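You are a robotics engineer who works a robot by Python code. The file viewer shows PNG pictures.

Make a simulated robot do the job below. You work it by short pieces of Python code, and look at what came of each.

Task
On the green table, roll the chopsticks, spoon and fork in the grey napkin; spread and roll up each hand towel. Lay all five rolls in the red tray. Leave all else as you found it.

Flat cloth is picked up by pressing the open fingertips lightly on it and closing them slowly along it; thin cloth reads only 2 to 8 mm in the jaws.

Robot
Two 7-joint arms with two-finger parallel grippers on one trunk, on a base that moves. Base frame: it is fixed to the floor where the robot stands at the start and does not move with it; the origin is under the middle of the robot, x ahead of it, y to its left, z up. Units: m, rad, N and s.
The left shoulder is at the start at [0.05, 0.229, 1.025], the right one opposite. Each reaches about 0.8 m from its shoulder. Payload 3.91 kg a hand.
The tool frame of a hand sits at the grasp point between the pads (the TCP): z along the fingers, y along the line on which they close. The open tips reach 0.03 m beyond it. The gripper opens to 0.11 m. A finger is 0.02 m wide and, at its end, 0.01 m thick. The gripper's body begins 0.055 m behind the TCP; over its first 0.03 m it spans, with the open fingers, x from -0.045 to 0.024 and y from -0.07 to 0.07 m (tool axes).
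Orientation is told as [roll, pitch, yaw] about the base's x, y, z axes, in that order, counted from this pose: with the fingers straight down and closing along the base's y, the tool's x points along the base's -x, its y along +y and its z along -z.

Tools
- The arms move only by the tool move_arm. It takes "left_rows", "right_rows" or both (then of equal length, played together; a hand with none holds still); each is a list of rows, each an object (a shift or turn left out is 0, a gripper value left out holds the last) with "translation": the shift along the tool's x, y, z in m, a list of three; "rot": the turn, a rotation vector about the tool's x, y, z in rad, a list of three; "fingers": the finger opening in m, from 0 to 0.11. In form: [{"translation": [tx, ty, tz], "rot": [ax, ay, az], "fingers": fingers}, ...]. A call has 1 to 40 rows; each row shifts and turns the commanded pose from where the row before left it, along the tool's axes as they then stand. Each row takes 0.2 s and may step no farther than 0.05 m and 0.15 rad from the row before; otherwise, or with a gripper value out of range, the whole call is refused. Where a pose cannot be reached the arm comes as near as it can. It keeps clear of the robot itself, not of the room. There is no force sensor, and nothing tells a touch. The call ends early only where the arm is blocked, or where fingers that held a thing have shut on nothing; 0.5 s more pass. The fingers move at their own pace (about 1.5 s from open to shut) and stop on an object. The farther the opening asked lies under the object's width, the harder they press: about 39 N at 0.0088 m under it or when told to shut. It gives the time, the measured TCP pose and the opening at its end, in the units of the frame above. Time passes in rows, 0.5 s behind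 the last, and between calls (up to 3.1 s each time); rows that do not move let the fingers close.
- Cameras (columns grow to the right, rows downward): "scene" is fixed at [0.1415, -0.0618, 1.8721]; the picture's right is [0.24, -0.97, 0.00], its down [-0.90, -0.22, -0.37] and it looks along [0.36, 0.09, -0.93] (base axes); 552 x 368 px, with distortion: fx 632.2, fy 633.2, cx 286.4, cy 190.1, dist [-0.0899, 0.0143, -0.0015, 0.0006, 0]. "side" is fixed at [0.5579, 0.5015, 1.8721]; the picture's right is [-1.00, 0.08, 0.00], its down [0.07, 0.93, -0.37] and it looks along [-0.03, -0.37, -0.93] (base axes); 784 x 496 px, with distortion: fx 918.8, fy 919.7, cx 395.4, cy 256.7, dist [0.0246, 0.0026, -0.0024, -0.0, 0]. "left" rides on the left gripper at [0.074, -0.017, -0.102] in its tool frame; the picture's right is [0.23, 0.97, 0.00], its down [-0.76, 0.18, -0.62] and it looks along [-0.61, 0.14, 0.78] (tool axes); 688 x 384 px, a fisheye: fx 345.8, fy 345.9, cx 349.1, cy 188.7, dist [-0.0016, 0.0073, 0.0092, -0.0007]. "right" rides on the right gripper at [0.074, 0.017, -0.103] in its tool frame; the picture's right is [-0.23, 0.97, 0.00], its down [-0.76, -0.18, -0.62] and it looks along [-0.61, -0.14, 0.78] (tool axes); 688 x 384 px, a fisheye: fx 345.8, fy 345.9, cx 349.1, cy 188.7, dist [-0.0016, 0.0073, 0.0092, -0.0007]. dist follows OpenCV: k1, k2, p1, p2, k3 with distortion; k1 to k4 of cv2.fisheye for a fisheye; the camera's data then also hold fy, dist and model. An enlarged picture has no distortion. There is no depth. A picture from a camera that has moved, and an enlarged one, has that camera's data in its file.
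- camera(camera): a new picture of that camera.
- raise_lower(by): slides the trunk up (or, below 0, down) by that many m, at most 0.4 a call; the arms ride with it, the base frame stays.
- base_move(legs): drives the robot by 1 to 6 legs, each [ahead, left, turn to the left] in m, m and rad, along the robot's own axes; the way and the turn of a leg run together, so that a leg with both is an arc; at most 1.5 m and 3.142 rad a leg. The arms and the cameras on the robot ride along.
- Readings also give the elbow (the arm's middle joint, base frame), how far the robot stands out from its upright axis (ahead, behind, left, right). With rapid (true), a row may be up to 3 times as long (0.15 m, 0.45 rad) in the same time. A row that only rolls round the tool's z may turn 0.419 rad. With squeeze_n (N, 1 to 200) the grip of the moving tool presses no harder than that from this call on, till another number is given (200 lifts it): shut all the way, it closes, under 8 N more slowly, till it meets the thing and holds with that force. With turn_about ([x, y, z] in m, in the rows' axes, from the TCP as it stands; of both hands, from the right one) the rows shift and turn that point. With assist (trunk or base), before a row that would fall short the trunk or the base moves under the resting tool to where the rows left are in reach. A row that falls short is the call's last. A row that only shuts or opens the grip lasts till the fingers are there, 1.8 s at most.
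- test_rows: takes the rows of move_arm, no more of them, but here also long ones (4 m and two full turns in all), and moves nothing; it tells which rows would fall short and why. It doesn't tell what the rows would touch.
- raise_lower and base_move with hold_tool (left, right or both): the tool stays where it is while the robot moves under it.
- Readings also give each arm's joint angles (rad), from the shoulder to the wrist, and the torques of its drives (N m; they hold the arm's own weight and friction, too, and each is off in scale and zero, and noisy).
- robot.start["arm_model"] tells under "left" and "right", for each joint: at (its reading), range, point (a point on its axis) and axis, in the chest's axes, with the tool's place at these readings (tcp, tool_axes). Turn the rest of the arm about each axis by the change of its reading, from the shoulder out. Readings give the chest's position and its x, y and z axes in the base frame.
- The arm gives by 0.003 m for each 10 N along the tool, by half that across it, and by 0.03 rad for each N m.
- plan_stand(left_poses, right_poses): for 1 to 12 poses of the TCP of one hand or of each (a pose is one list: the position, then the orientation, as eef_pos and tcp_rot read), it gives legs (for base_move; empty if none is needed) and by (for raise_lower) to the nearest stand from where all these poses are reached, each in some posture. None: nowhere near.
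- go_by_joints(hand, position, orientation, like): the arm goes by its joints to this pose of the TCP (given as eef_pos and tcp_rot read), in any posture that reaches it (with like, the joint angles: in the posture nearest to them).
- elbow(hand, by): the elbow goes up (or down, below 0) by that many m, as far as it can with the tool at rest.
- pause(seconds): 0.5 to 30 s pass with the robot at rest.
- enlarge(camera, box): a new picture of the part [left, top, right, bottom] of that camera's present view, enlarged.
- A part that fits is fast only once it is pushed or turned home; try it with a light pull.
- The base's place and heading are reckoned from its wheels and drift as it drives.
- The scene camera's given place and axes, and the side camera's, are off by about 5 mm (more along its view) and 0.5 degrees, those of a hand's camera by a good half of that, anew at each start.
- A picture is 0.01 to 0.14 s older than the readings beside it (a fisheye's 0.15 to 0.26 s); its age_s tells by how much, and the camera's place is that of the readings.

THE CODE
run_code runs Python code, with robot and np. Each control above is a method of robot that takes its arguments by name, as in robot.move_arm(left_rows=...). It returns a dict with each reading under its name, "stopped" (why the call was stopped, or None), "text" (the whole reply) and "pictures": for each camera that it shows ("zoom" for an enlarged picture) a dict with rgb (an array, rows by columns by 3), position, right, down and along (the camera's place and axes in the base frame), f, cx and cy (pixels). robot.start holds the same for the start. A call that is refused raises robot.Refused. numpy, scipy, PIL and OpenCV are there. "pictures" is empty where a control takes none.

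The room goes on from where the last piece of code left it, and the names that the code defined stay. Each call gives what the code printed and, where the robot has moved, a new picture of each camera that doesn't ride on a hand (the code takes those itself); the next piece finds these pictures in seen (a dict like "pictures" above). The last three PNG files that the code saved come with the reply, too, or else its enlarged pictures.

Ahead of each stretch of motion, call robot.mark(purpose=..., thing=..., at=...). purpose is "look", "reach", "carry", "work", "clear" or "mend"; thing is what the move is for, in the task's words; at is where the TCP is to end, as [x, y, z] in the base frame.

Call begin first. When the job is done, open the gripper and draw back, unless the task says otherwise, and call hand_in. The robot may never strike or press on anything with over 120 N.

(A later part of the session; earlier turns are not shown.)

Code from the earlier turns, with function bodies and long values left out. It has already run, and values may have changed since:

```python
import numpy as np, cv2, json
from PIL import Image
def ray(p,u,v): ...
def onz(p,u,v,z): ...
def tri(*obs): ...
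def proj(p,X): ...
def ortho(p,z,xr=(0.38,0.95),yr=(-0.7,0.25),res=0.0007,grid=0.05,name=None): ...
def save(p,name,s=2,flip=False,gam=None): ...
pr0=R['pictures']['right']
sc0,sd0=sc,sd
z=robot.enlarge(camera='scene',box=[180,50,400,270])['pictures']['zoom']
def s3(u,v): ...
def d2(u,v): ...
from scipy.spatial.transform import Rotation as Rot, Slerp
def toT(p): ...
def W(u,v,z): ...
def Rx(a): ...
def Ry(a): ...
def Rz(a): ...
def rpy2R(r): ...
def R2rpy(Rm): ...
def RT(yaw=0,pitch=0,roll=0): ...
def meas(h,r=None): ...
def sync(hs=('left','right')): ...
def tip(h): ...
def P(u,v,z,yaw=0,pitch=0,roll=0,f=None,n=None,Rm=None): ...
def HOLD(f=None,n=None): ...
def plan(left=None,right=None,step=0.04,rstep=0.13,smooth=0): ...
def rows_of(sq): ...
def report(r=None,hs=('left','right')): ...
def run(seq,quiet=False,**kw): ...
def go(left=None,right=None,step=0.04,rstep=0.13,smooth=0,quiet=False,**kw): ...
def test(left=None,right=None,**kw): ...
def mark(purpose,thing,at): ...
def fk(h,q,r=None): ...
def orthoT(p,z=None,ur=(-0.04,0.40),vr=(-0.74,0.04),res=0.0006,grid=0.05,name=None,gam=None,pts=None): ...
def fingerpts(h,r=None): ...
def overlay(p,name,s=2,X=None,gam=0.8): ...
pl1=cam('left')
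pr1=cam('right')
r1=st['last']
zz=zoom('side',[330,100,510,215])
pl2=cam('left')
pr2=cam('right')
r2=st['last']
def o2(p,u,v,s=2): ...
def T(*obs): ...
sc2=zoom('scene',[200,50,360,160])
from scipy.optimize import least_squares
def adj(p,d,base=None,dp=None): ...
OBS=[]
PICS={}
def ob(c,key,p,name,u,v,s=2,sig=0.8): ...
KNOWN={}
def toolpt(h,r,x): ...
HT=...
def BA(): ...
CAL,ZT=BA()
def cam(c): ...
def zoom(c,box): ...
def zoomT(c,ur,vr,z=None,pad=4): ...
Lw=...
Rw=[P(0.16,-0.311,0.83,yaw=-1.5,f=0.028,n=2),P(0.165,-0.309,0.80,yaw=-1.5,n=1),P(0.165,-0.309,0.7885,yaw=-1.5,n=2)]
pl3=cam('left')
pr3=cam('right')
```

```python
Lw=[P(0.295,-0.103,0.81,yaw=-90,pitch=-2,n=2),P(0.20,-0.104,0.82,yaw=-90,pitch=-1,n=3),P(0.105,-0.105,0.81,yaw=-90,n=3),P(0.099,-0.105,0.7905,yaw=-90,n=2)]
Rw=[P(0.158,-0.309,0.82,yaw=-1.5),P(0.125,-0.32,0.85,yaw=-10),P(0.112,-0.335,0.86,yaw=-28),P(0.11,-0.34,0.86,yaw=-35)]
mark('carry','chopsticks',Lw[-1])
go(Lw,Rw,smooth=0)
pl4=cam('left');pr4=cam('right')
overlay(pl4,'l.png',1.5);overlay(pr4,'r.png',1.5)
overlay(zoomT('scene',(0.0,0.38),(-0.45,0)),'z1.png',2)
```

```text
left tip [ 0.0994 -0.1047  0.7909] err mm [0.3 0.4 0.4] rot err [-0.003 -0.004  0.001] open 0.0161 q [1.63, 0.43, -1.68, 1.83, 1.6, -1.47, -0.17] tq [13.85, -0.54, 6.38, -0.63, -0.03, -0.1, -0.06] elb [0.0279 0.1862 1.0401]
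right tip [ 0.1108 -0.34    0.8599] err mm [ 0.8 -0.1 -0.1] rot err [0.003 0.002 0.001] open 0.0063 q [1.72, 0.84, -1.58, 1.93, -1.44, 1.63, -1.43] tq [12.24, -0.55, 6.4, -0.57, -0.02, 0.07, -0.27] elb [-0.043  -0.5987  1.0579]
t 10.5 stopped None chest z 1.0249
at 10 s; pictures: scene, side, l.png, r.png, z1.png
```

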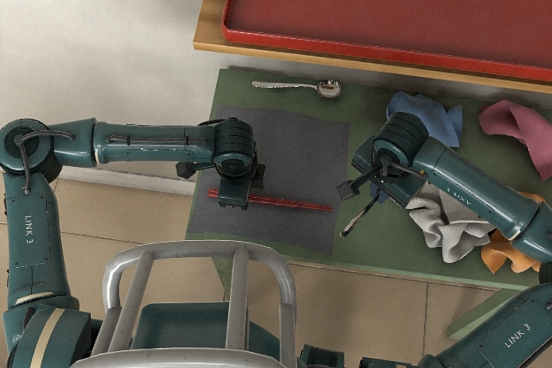

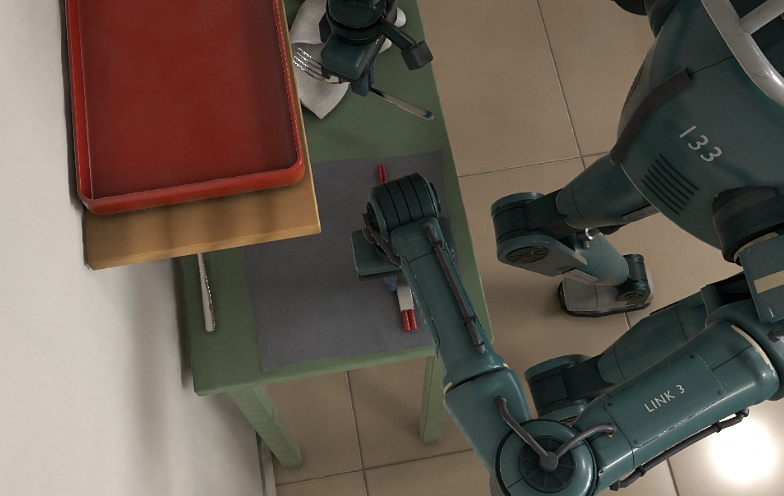

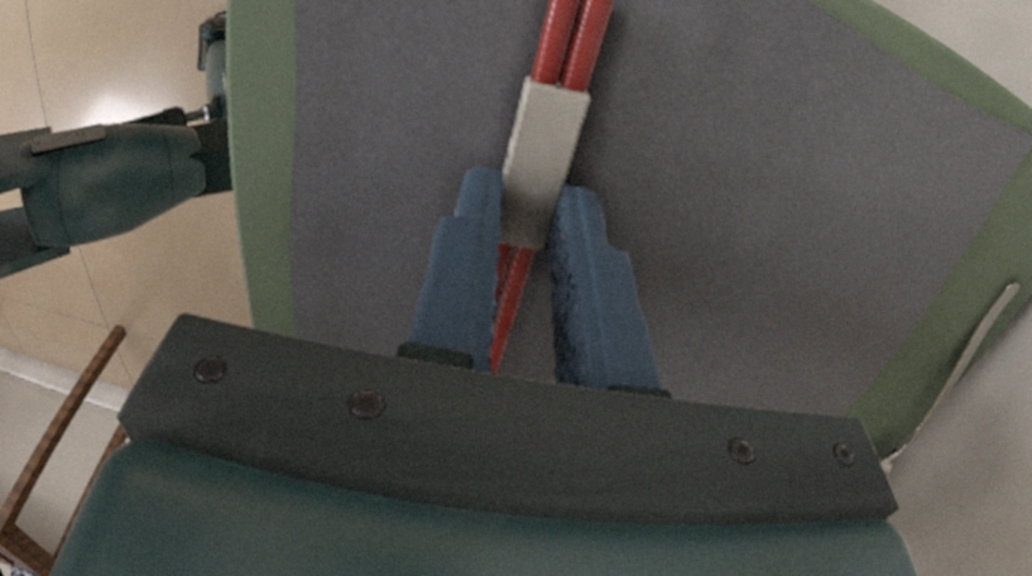

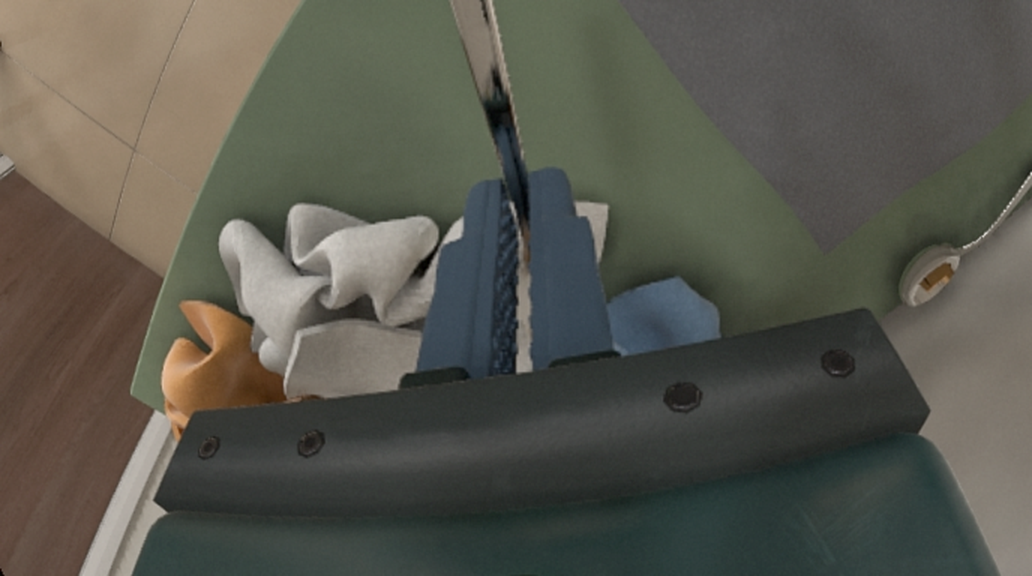

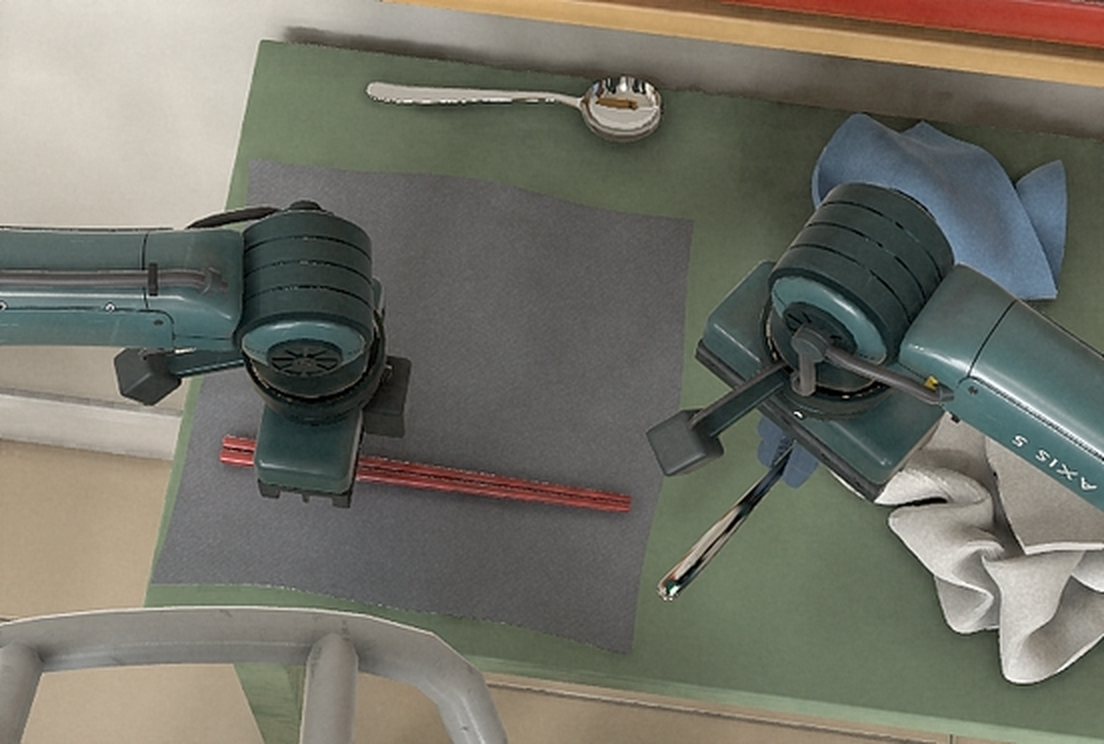

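```python
s4=zoomT('scene',(0.31,0.38),(-0.27,-0.07)); overlay(s4,'z1.png',2)
ims=[]
for zz_ in (0.004,0.010,0.016,0.022):
    a_=orthoT(s4,ZT+zz_,ur=(0.30,0.39),vr=(-0.28,-0.06),res=0.0004,grid=0.02)
    b_=orthoT(pl4,ZT+zz_,ur=(0.30,0.39),vr=(-0.28,-0.06),res=0.0004,grid=0.02,gam=0.7)
    ims.append(np.hstack([a_,b_]))
Image.fromarray(np.vstack(ims)).save('o1.png')
s5=zoomT('side',(0.0,0.22),(-0.42,-0.22),z=0.87); overlay(s5,'z2.png',1.3,fingerpts('right'))
```

```text
at 10 s; pictures: z1.png, o1.png, z2.png
```

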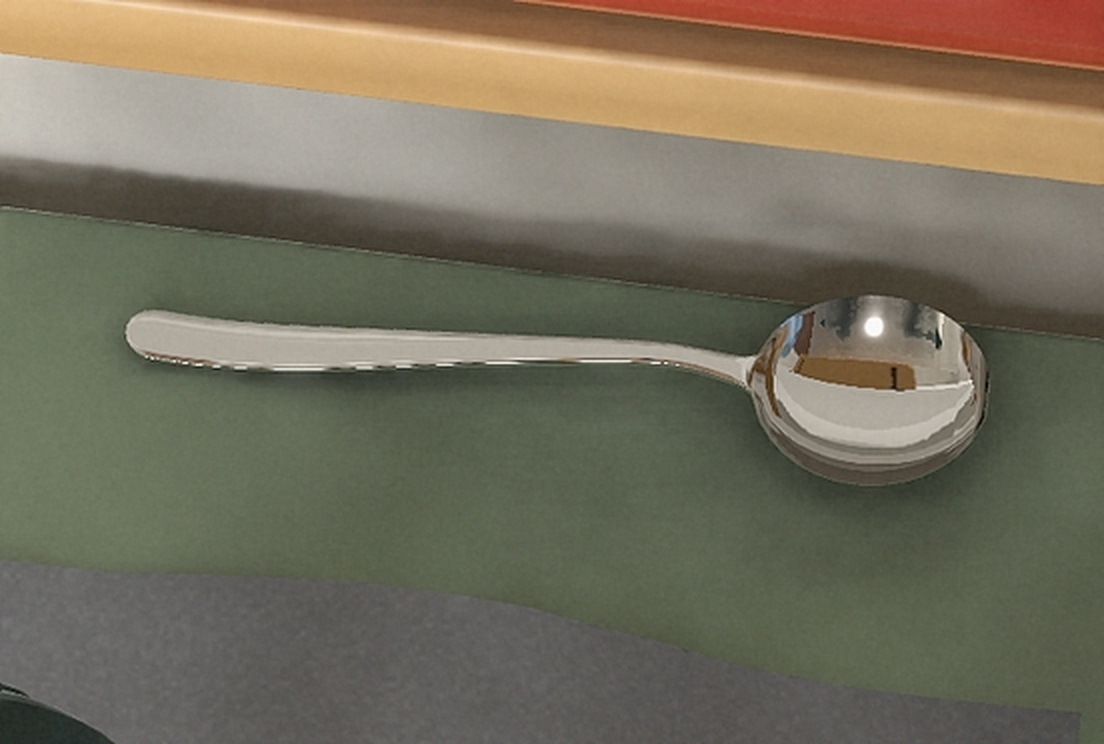

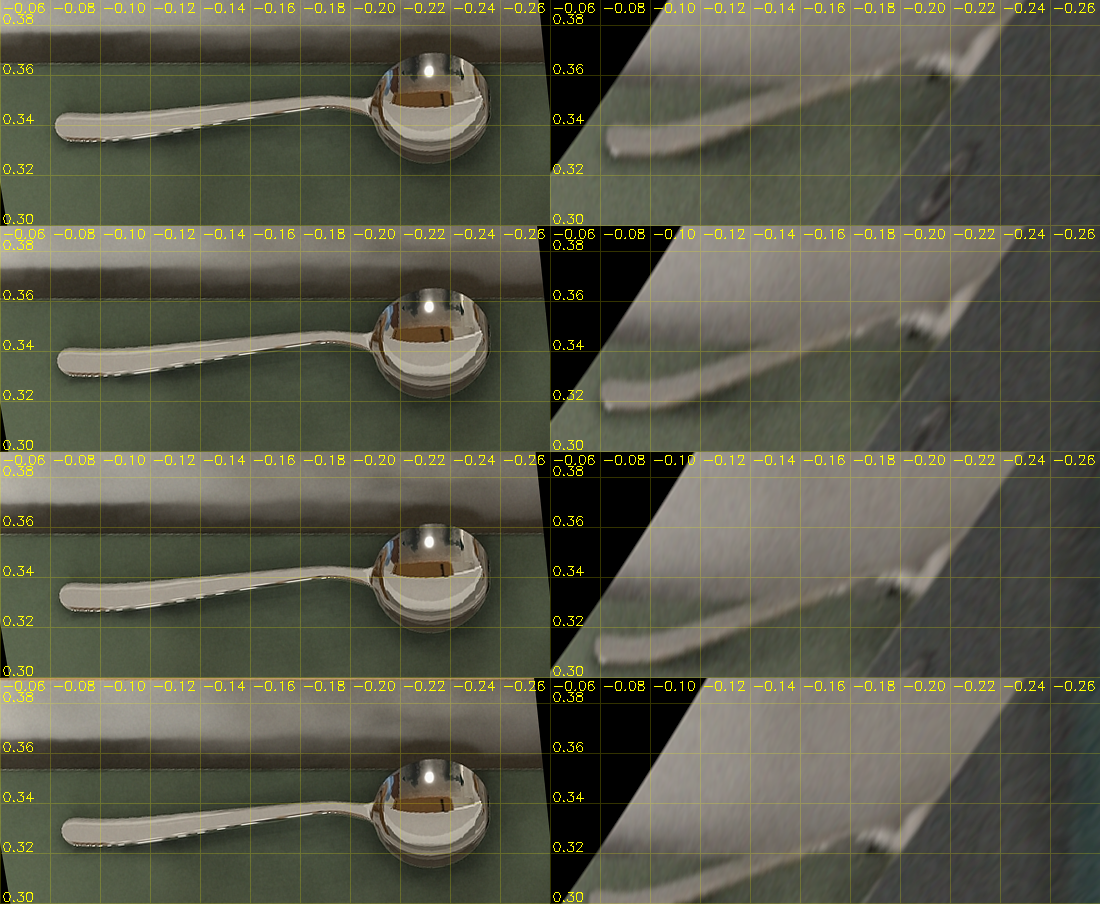

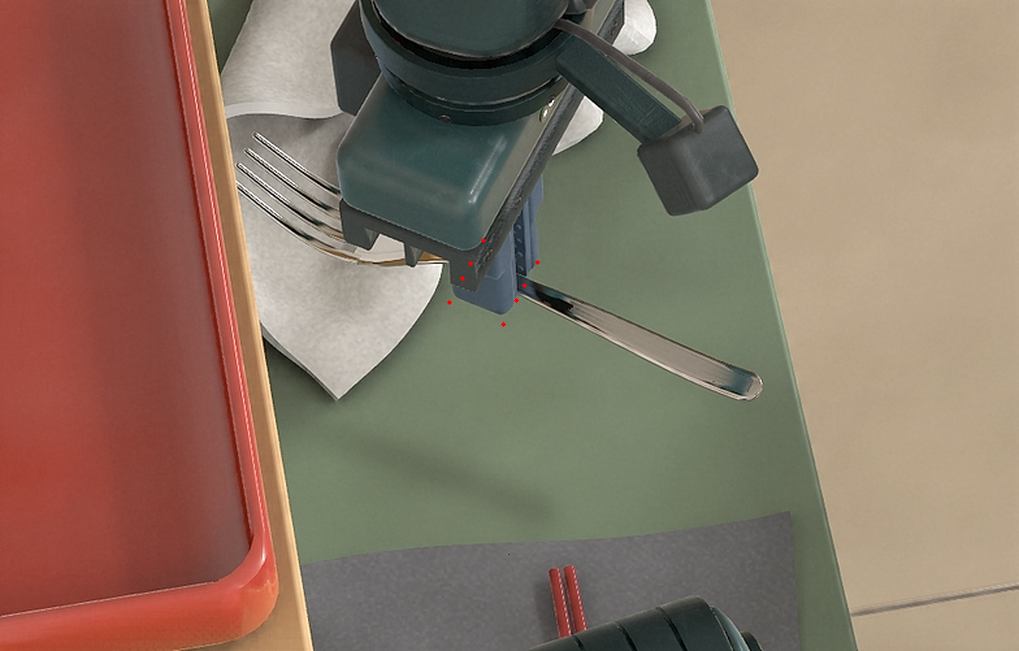

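```python
mark('clear','chopsticks',P(0.099,-0.105,0.81,yaw=-90))
go([HOLD(f=0.024,n=1)],quiet=True)
Lw=[P(0.101,-0.106,0.812,yaw=-90,n=1),P(0.20,-0.135,0.83,yaw=-89,pitch=-10,n=3),P(0.30,-0.168,0.83,yaw=-88.5,pitch=-18,n=3),P(0.337,-0.175,0.815,yaw=-88.5,pitch=-18,n=2)]
test(Lw+[P(0.344,-0.175,ZT+0.008,yaw=-88.5,pitch=-18)])
mark('reach','spoon',P(0.344,-0.175,ZT+0.008,yaw=-88.5,pitch=-18))
go(Lw,smooth=1)
pl5=cam('left');overlay(pl5,'l.png',2,np.array([W(0.342,-0.175,ZT+0.014),W(0.3395,-0.082,ZT+0.003),W(0.366,-0.1,ZT),W(0.366,-0.15,ZT)]))
overlay(zoomT('scene',(0.25,0.40),(-0.3,-0.05)),'z1.png',2)
```

```text
10 rows: every row is in reach
left tip [ 0.3376 -0.1749  0.8152] err mm [0.7 0.1 0.3] rot err [ 0.003  0.003 -0.001] open 0.0241 q [1.6, -0.11, -1.65, 0.67, 1.43, -1.33, -0.73] tq [18.13, 0.62, 3.9, -0.49, -0.35, 0.22, 0.0] elb [0.0434 0.022  1.0311]
t 13.2 stopped None chest z 1.0232
at 13 s; pictures: scene, side, l.png, z1.png
```

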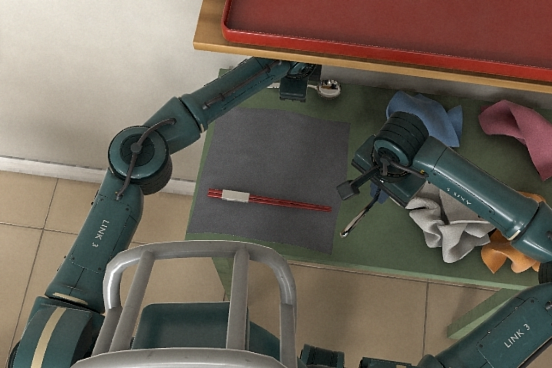

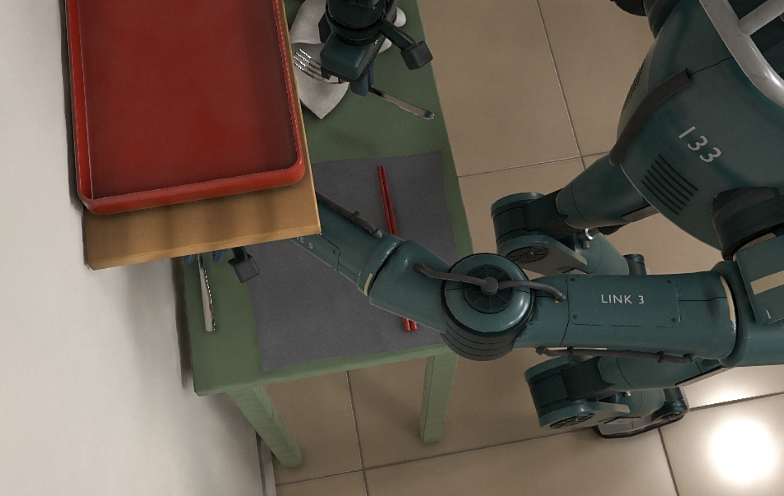

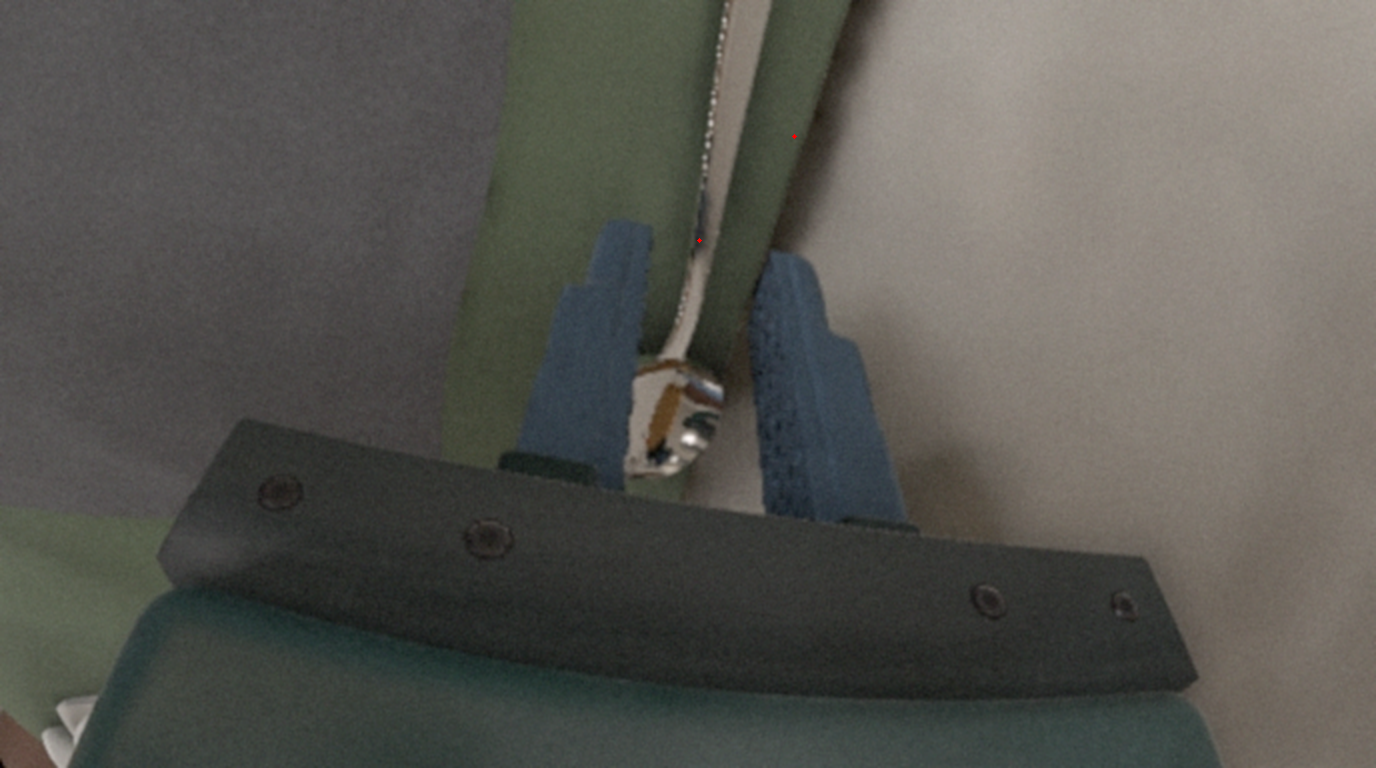

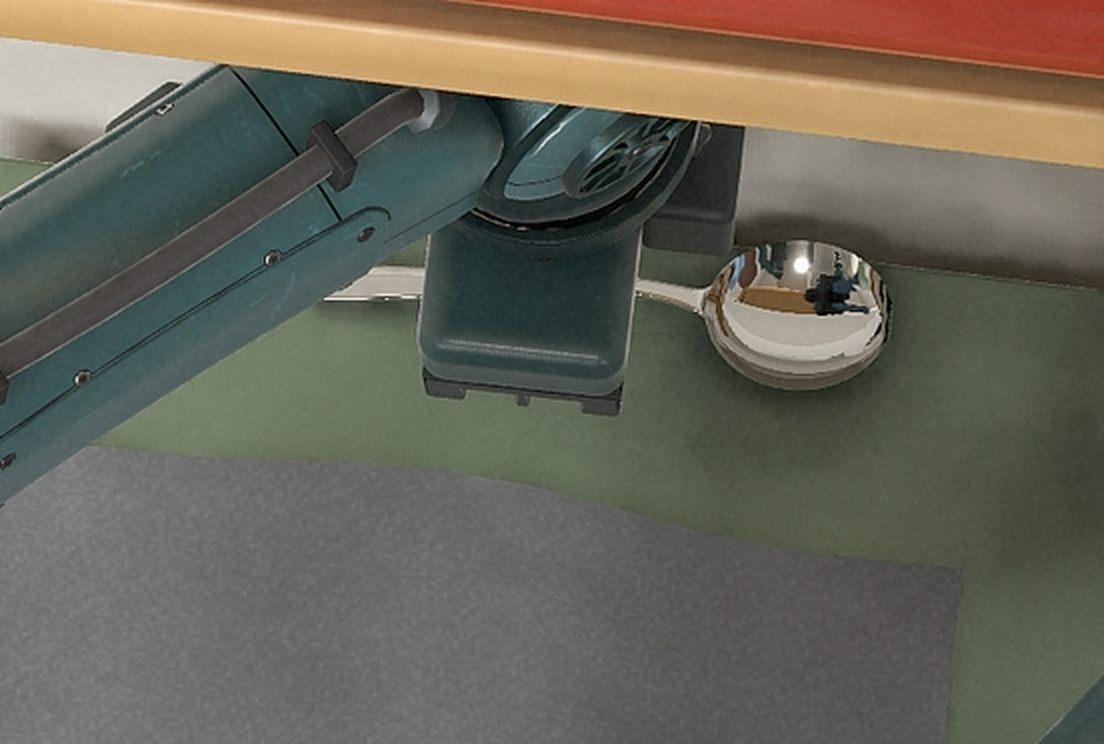

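```python
go([P(0.343,-0.175,ZT+0.014,yaw=-88.5,pitch=-18,n=1),P(0.3445,-0.175,ZT+0.0072,yaw=-88.5,pitch=-18,n=2),HOLD(f=0,n=1)],squeeze_n=20)
pl6=cam('left');overlay(pl6,'l.png',1.5)
```

```text
left tip [ 0.3451 -0.1747  0.7932] err mm [0.5 0.3 1.4] rot err [ 0.001 -0.002 -0.   ] open 0.0017 q [1.56, -0.15, -1.65, 0.59, 1.41, -1.29, -0.77] tq [16.52, -0.18, 3.39, -0.16, -0.09, 0.11, -0.06] elb [0.0412 0.0111 1.018 ]
t 15.5 stopped None chest z 1.0233
at 16 s; pictures: scene, side, l.png
```

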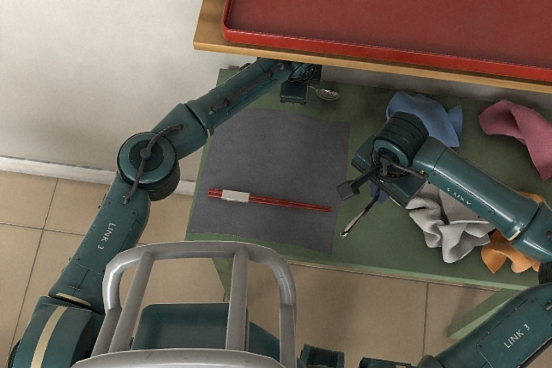

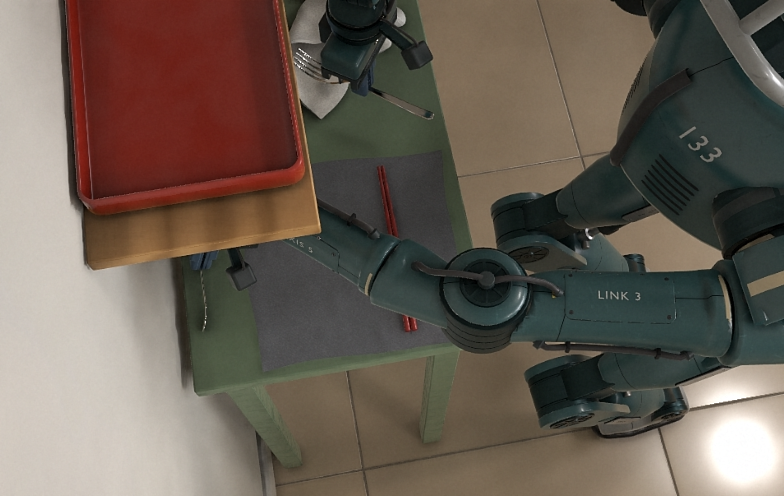

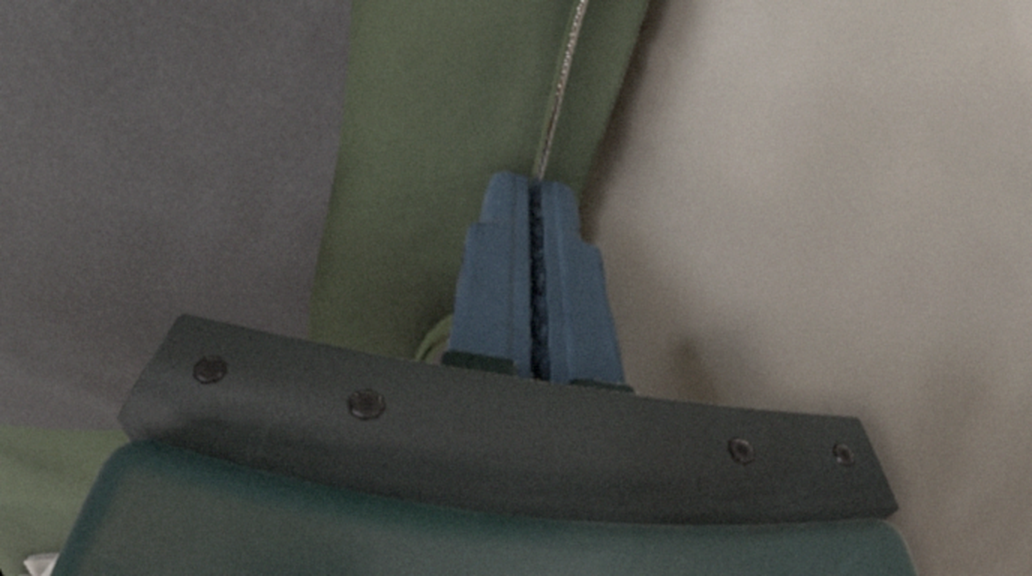

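```python
overlay(zoomT('scene',(0.30,0.40),(-0.27,-0.07)),'z1.png',2,fingerpts('left'))
overlay(zoomT('side',(0.30,0.39),(-0.19,-0.06)),'z2.png',1.3,fingerpts('left'))
p=cam('right'); overlay(p,'r.png',2,fingerpts('left'))
```

```text
at 16 s; pictures: z1.png, z2.png, r.png
```

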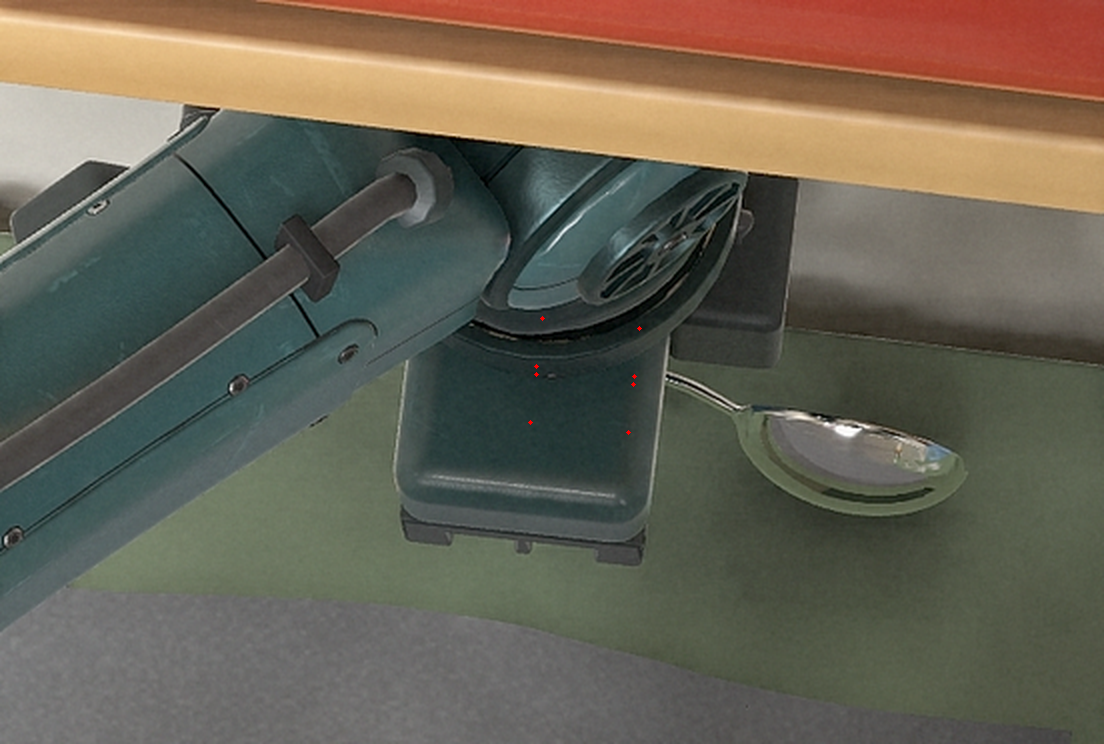

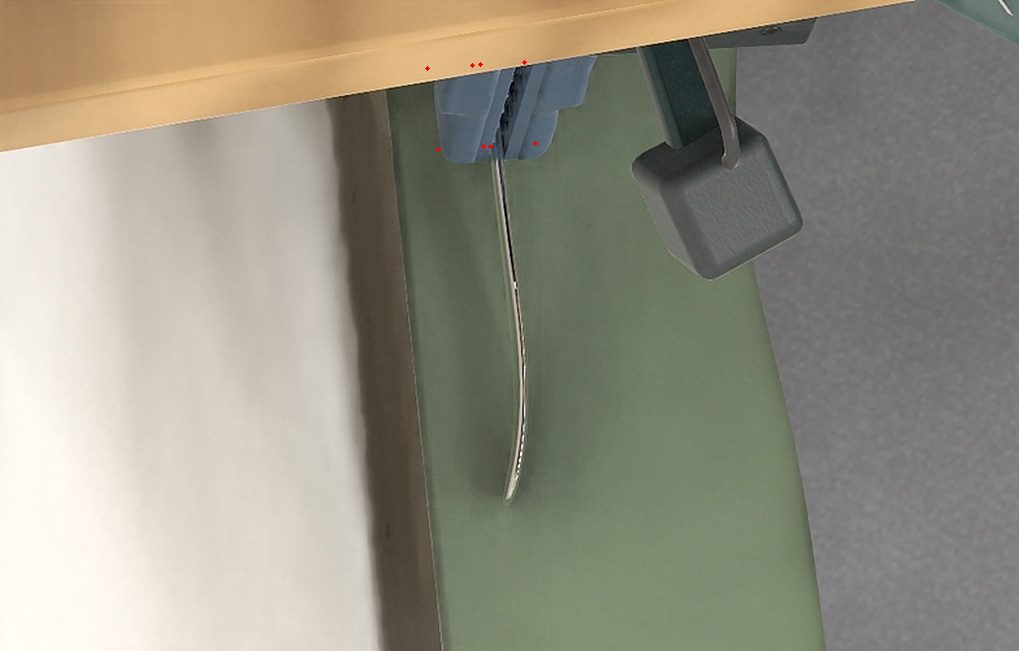

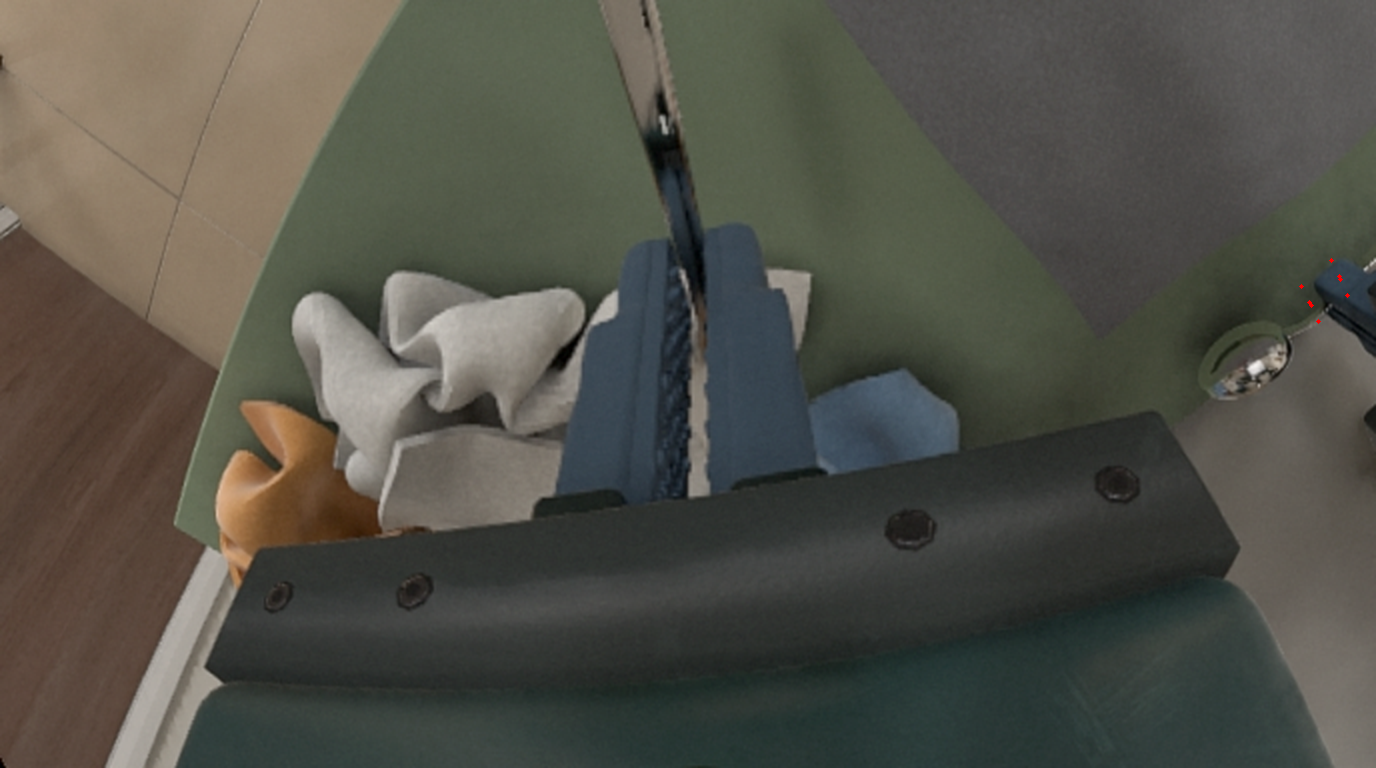

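```python
Lw=[P(0.337,-0.175,0.815,yaw=-88.5,pitch=-18,n=2),P(0.25,-0.172,0.828,yaw=-89,pitch=-24,n=3),P(0.15,-0.167,0.82,yaw=-90,pitch=-32,n=3),P(0.138,-0.166,ZT+0.0135,yaw=-90,pitch=-32,n=3)]
test(Lw)
mark('carry','spoon',Lw[-1])
go(Lw,smooth=1)
pl7=cam('left');overlay(pl7,'l.png',1.5)
overlay(zoomT('scene',(0.05,0.22),(-0.29,-0.02)),'z1.png',2)
overlay(zoomT('side',(0.05,0.2),(-0.29,-0.02)),'z2.png',1.3)
```

```text
11 rows: every row is in reach
left tip [ 0.138  -0.1662  0.7977] err mm [-0.  -0.2 -0.4] rot err [-0.001 -0.002  0.003] open 0.0017 q [1.71, 0.21, -1.84, 1.95, 1.05, -1.42, 0.27] tq [13.6, 0.97, 6.25, -0.9, -0.49, -0.15, -0.07] elb [0.0418 0.1237 1.0631]
t 18.2 stopped None chest z 1.0246
at 18 s; pictures: scene, side, l.png, z1.png, z2.png
```

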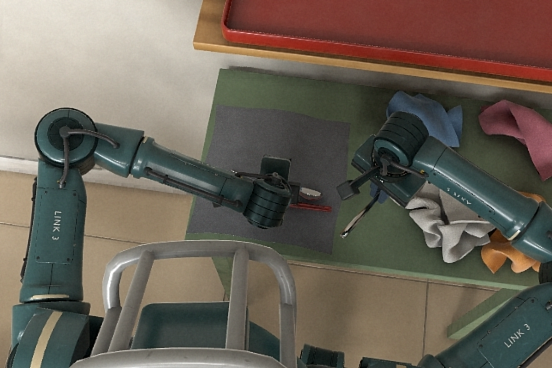

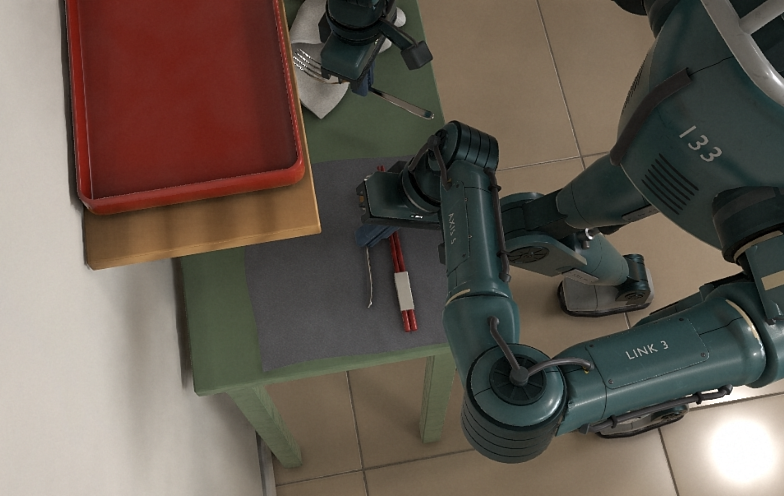

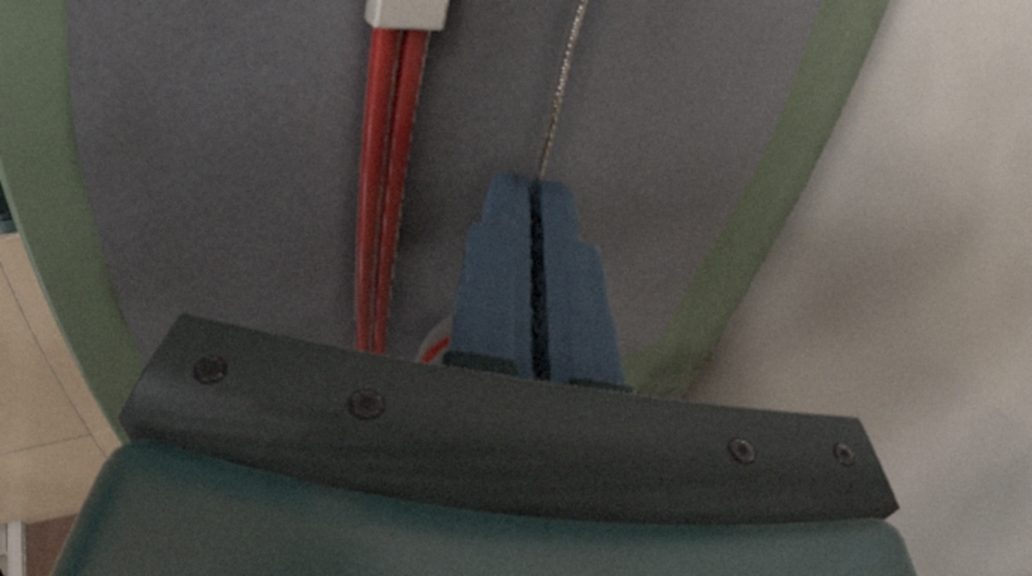

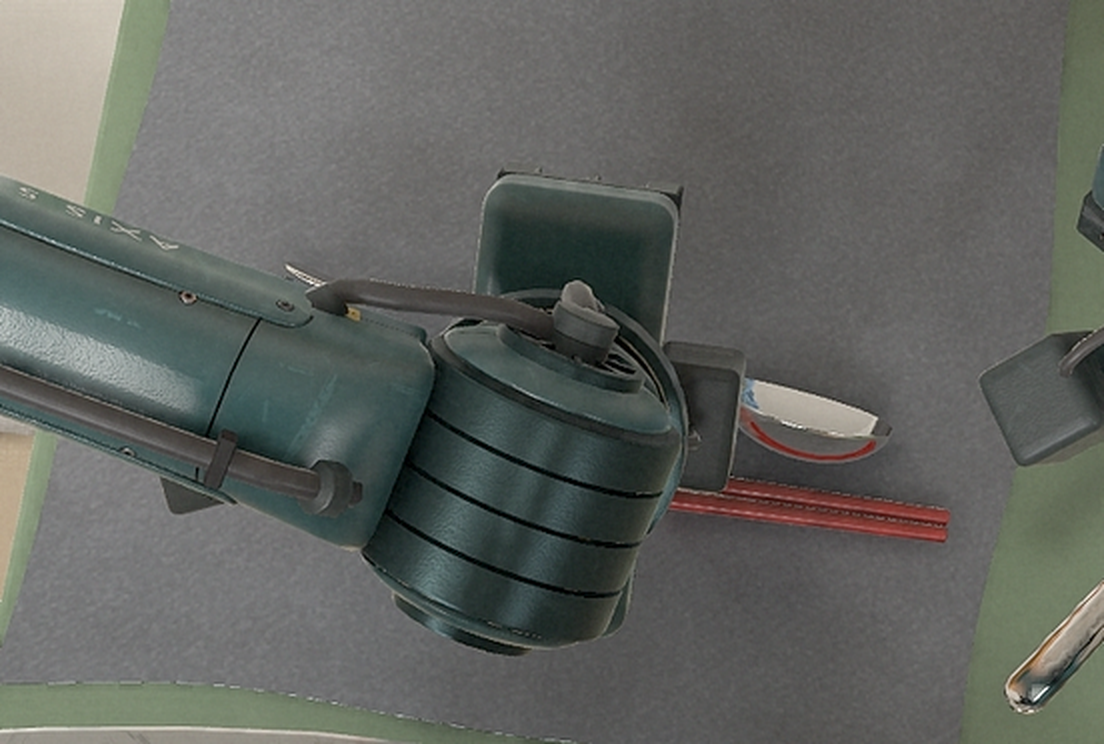

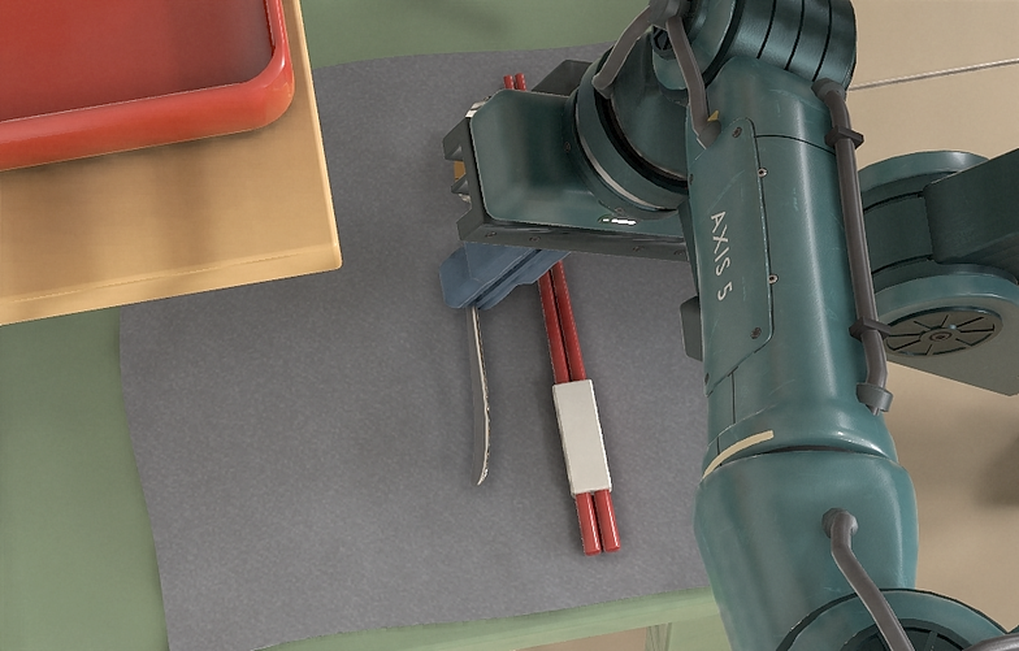

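```python
go([P(0.131,-0.166,ZT+0.0125,yaw=-82,pitch=-32,n=2),HOLD(f=0.018,n=2)],quiet=True)
mark('clear','spoon',P(0.045,-0.02,0.85,yaw=-90))
go([P(0.12,-0.165,0.822,yaw=-82,pitch=-30,n=2),P(0.08,-0.09,0.85,yaw=-86,pitch=-14,f=0.04),P(0.045,-0.01,0.85,yaw=-90)],smooth=1)
s=zoomT('scene',(0.0,0.30),(-0.30,0.0)); d=zoomT('side',(0.0,0.30),(-0.30,0.0))
Image.fromarray(np.hstack([orthoT(q,ZT+0.006,ur=(0,0.3),vr=(-0.3,0),res=0.0004,grid=0.02) for q in (s,d)])).save('o1.png')
overlay(cam('left'),'l.png',1.5)
```

```text
left tip [ 0.0446 -0.0103  0.8498] err mm [-0.5 -0.2 -0.2] rot err [-0.005 -0.003 -0.   ] open 0.0397 q [1.75, 0.78, -1.61, 2.17, 1.72, -1.56, -0.19] tq [11.06, -1.13, 5.59, -0.98, -0.13, -0.11, 0.02] elb [-0.0333  0.2815  1.0671]
t 21.4 stopped None chest z 1.0254
at 21 s; pictures: scene, side, o1.png, l.png
```

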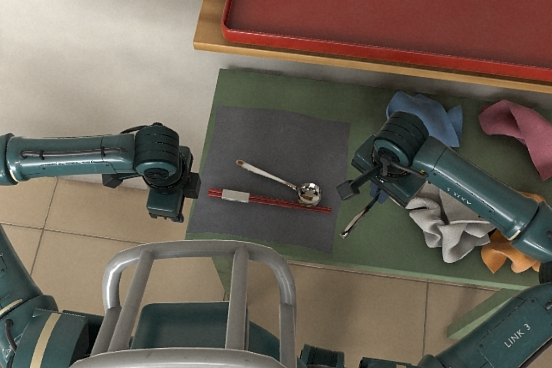

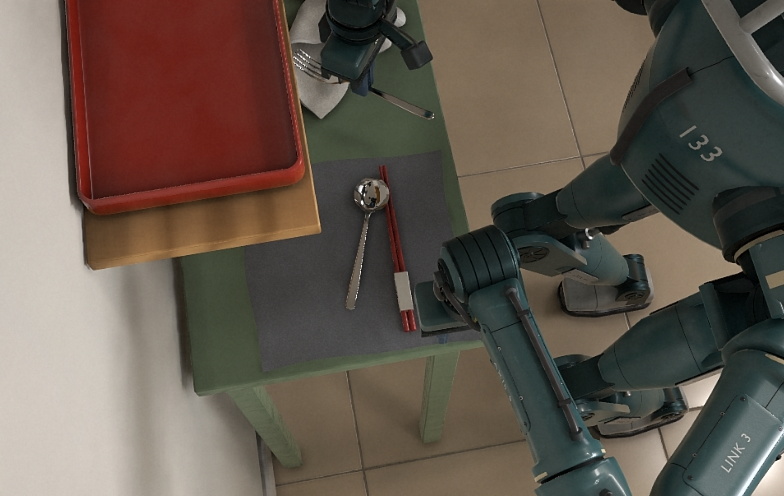

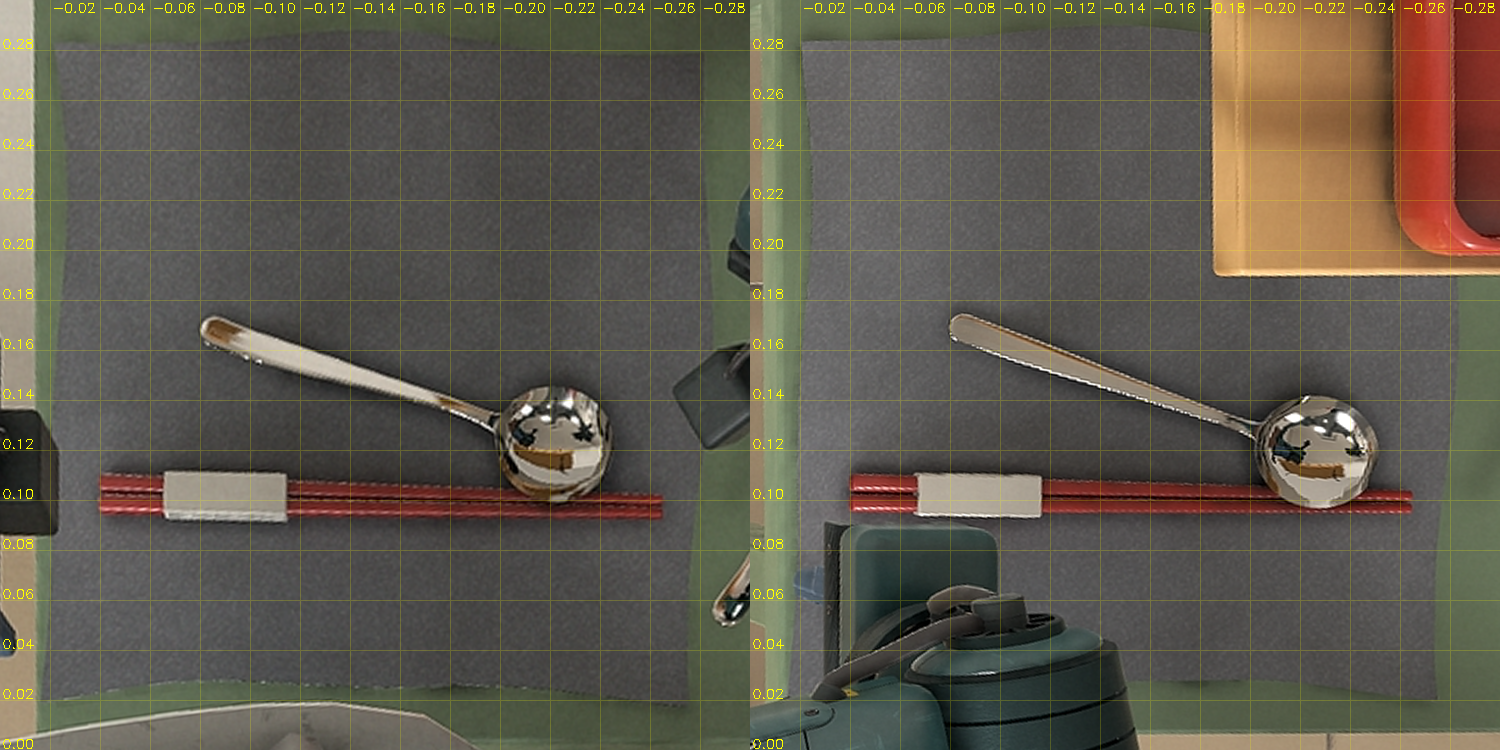

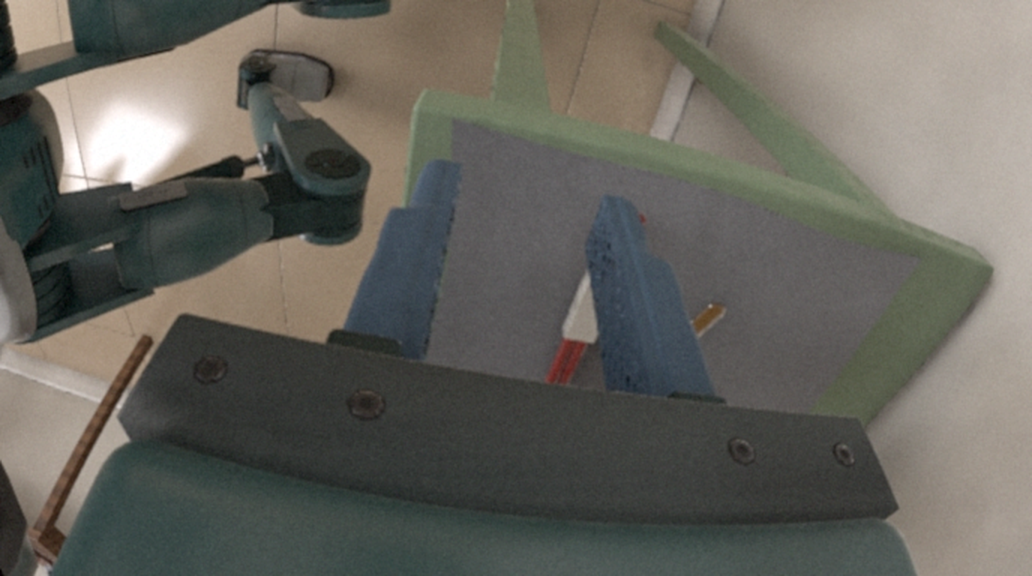

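```python
s6=zoomT('scene',(0.0,0.22),(-0.42,-0.22),z=0.87); overlay(s6,'z1.png',2)
s5=zoomT('side',(0.0,0.22),(-0.42,-0.22),z=0.87); overlay(s5,'z2.png',1.3)
pr=cam('right')
p,Rm=meas('right')
def inhand(pic,u,v,s,h='right'):
    o,d=ray(*o2(pic,u,v,s)); p,Rm=meas(h); o=Rm.T@(o-p); d=Rm.T@d; t=-o[1]/d[1]; return np.round(o+t*d,4)
print('side: end',inhand(s5,760,388,1.3),'tines',inhand(s5,247,158,1.3),'neck',inhand(s5,400,260,1.3),'at finger',inhand(s5,525,288,1.3))
```

```text
side: end [0.0977 0.     0.0291] tines [-0.0902  0.      0.014 ] neck [-0.0351  0.      0.0398] at finger [0.0122 0.     0.0256]
at 21 s; pictures: z1.png, z2.png
```

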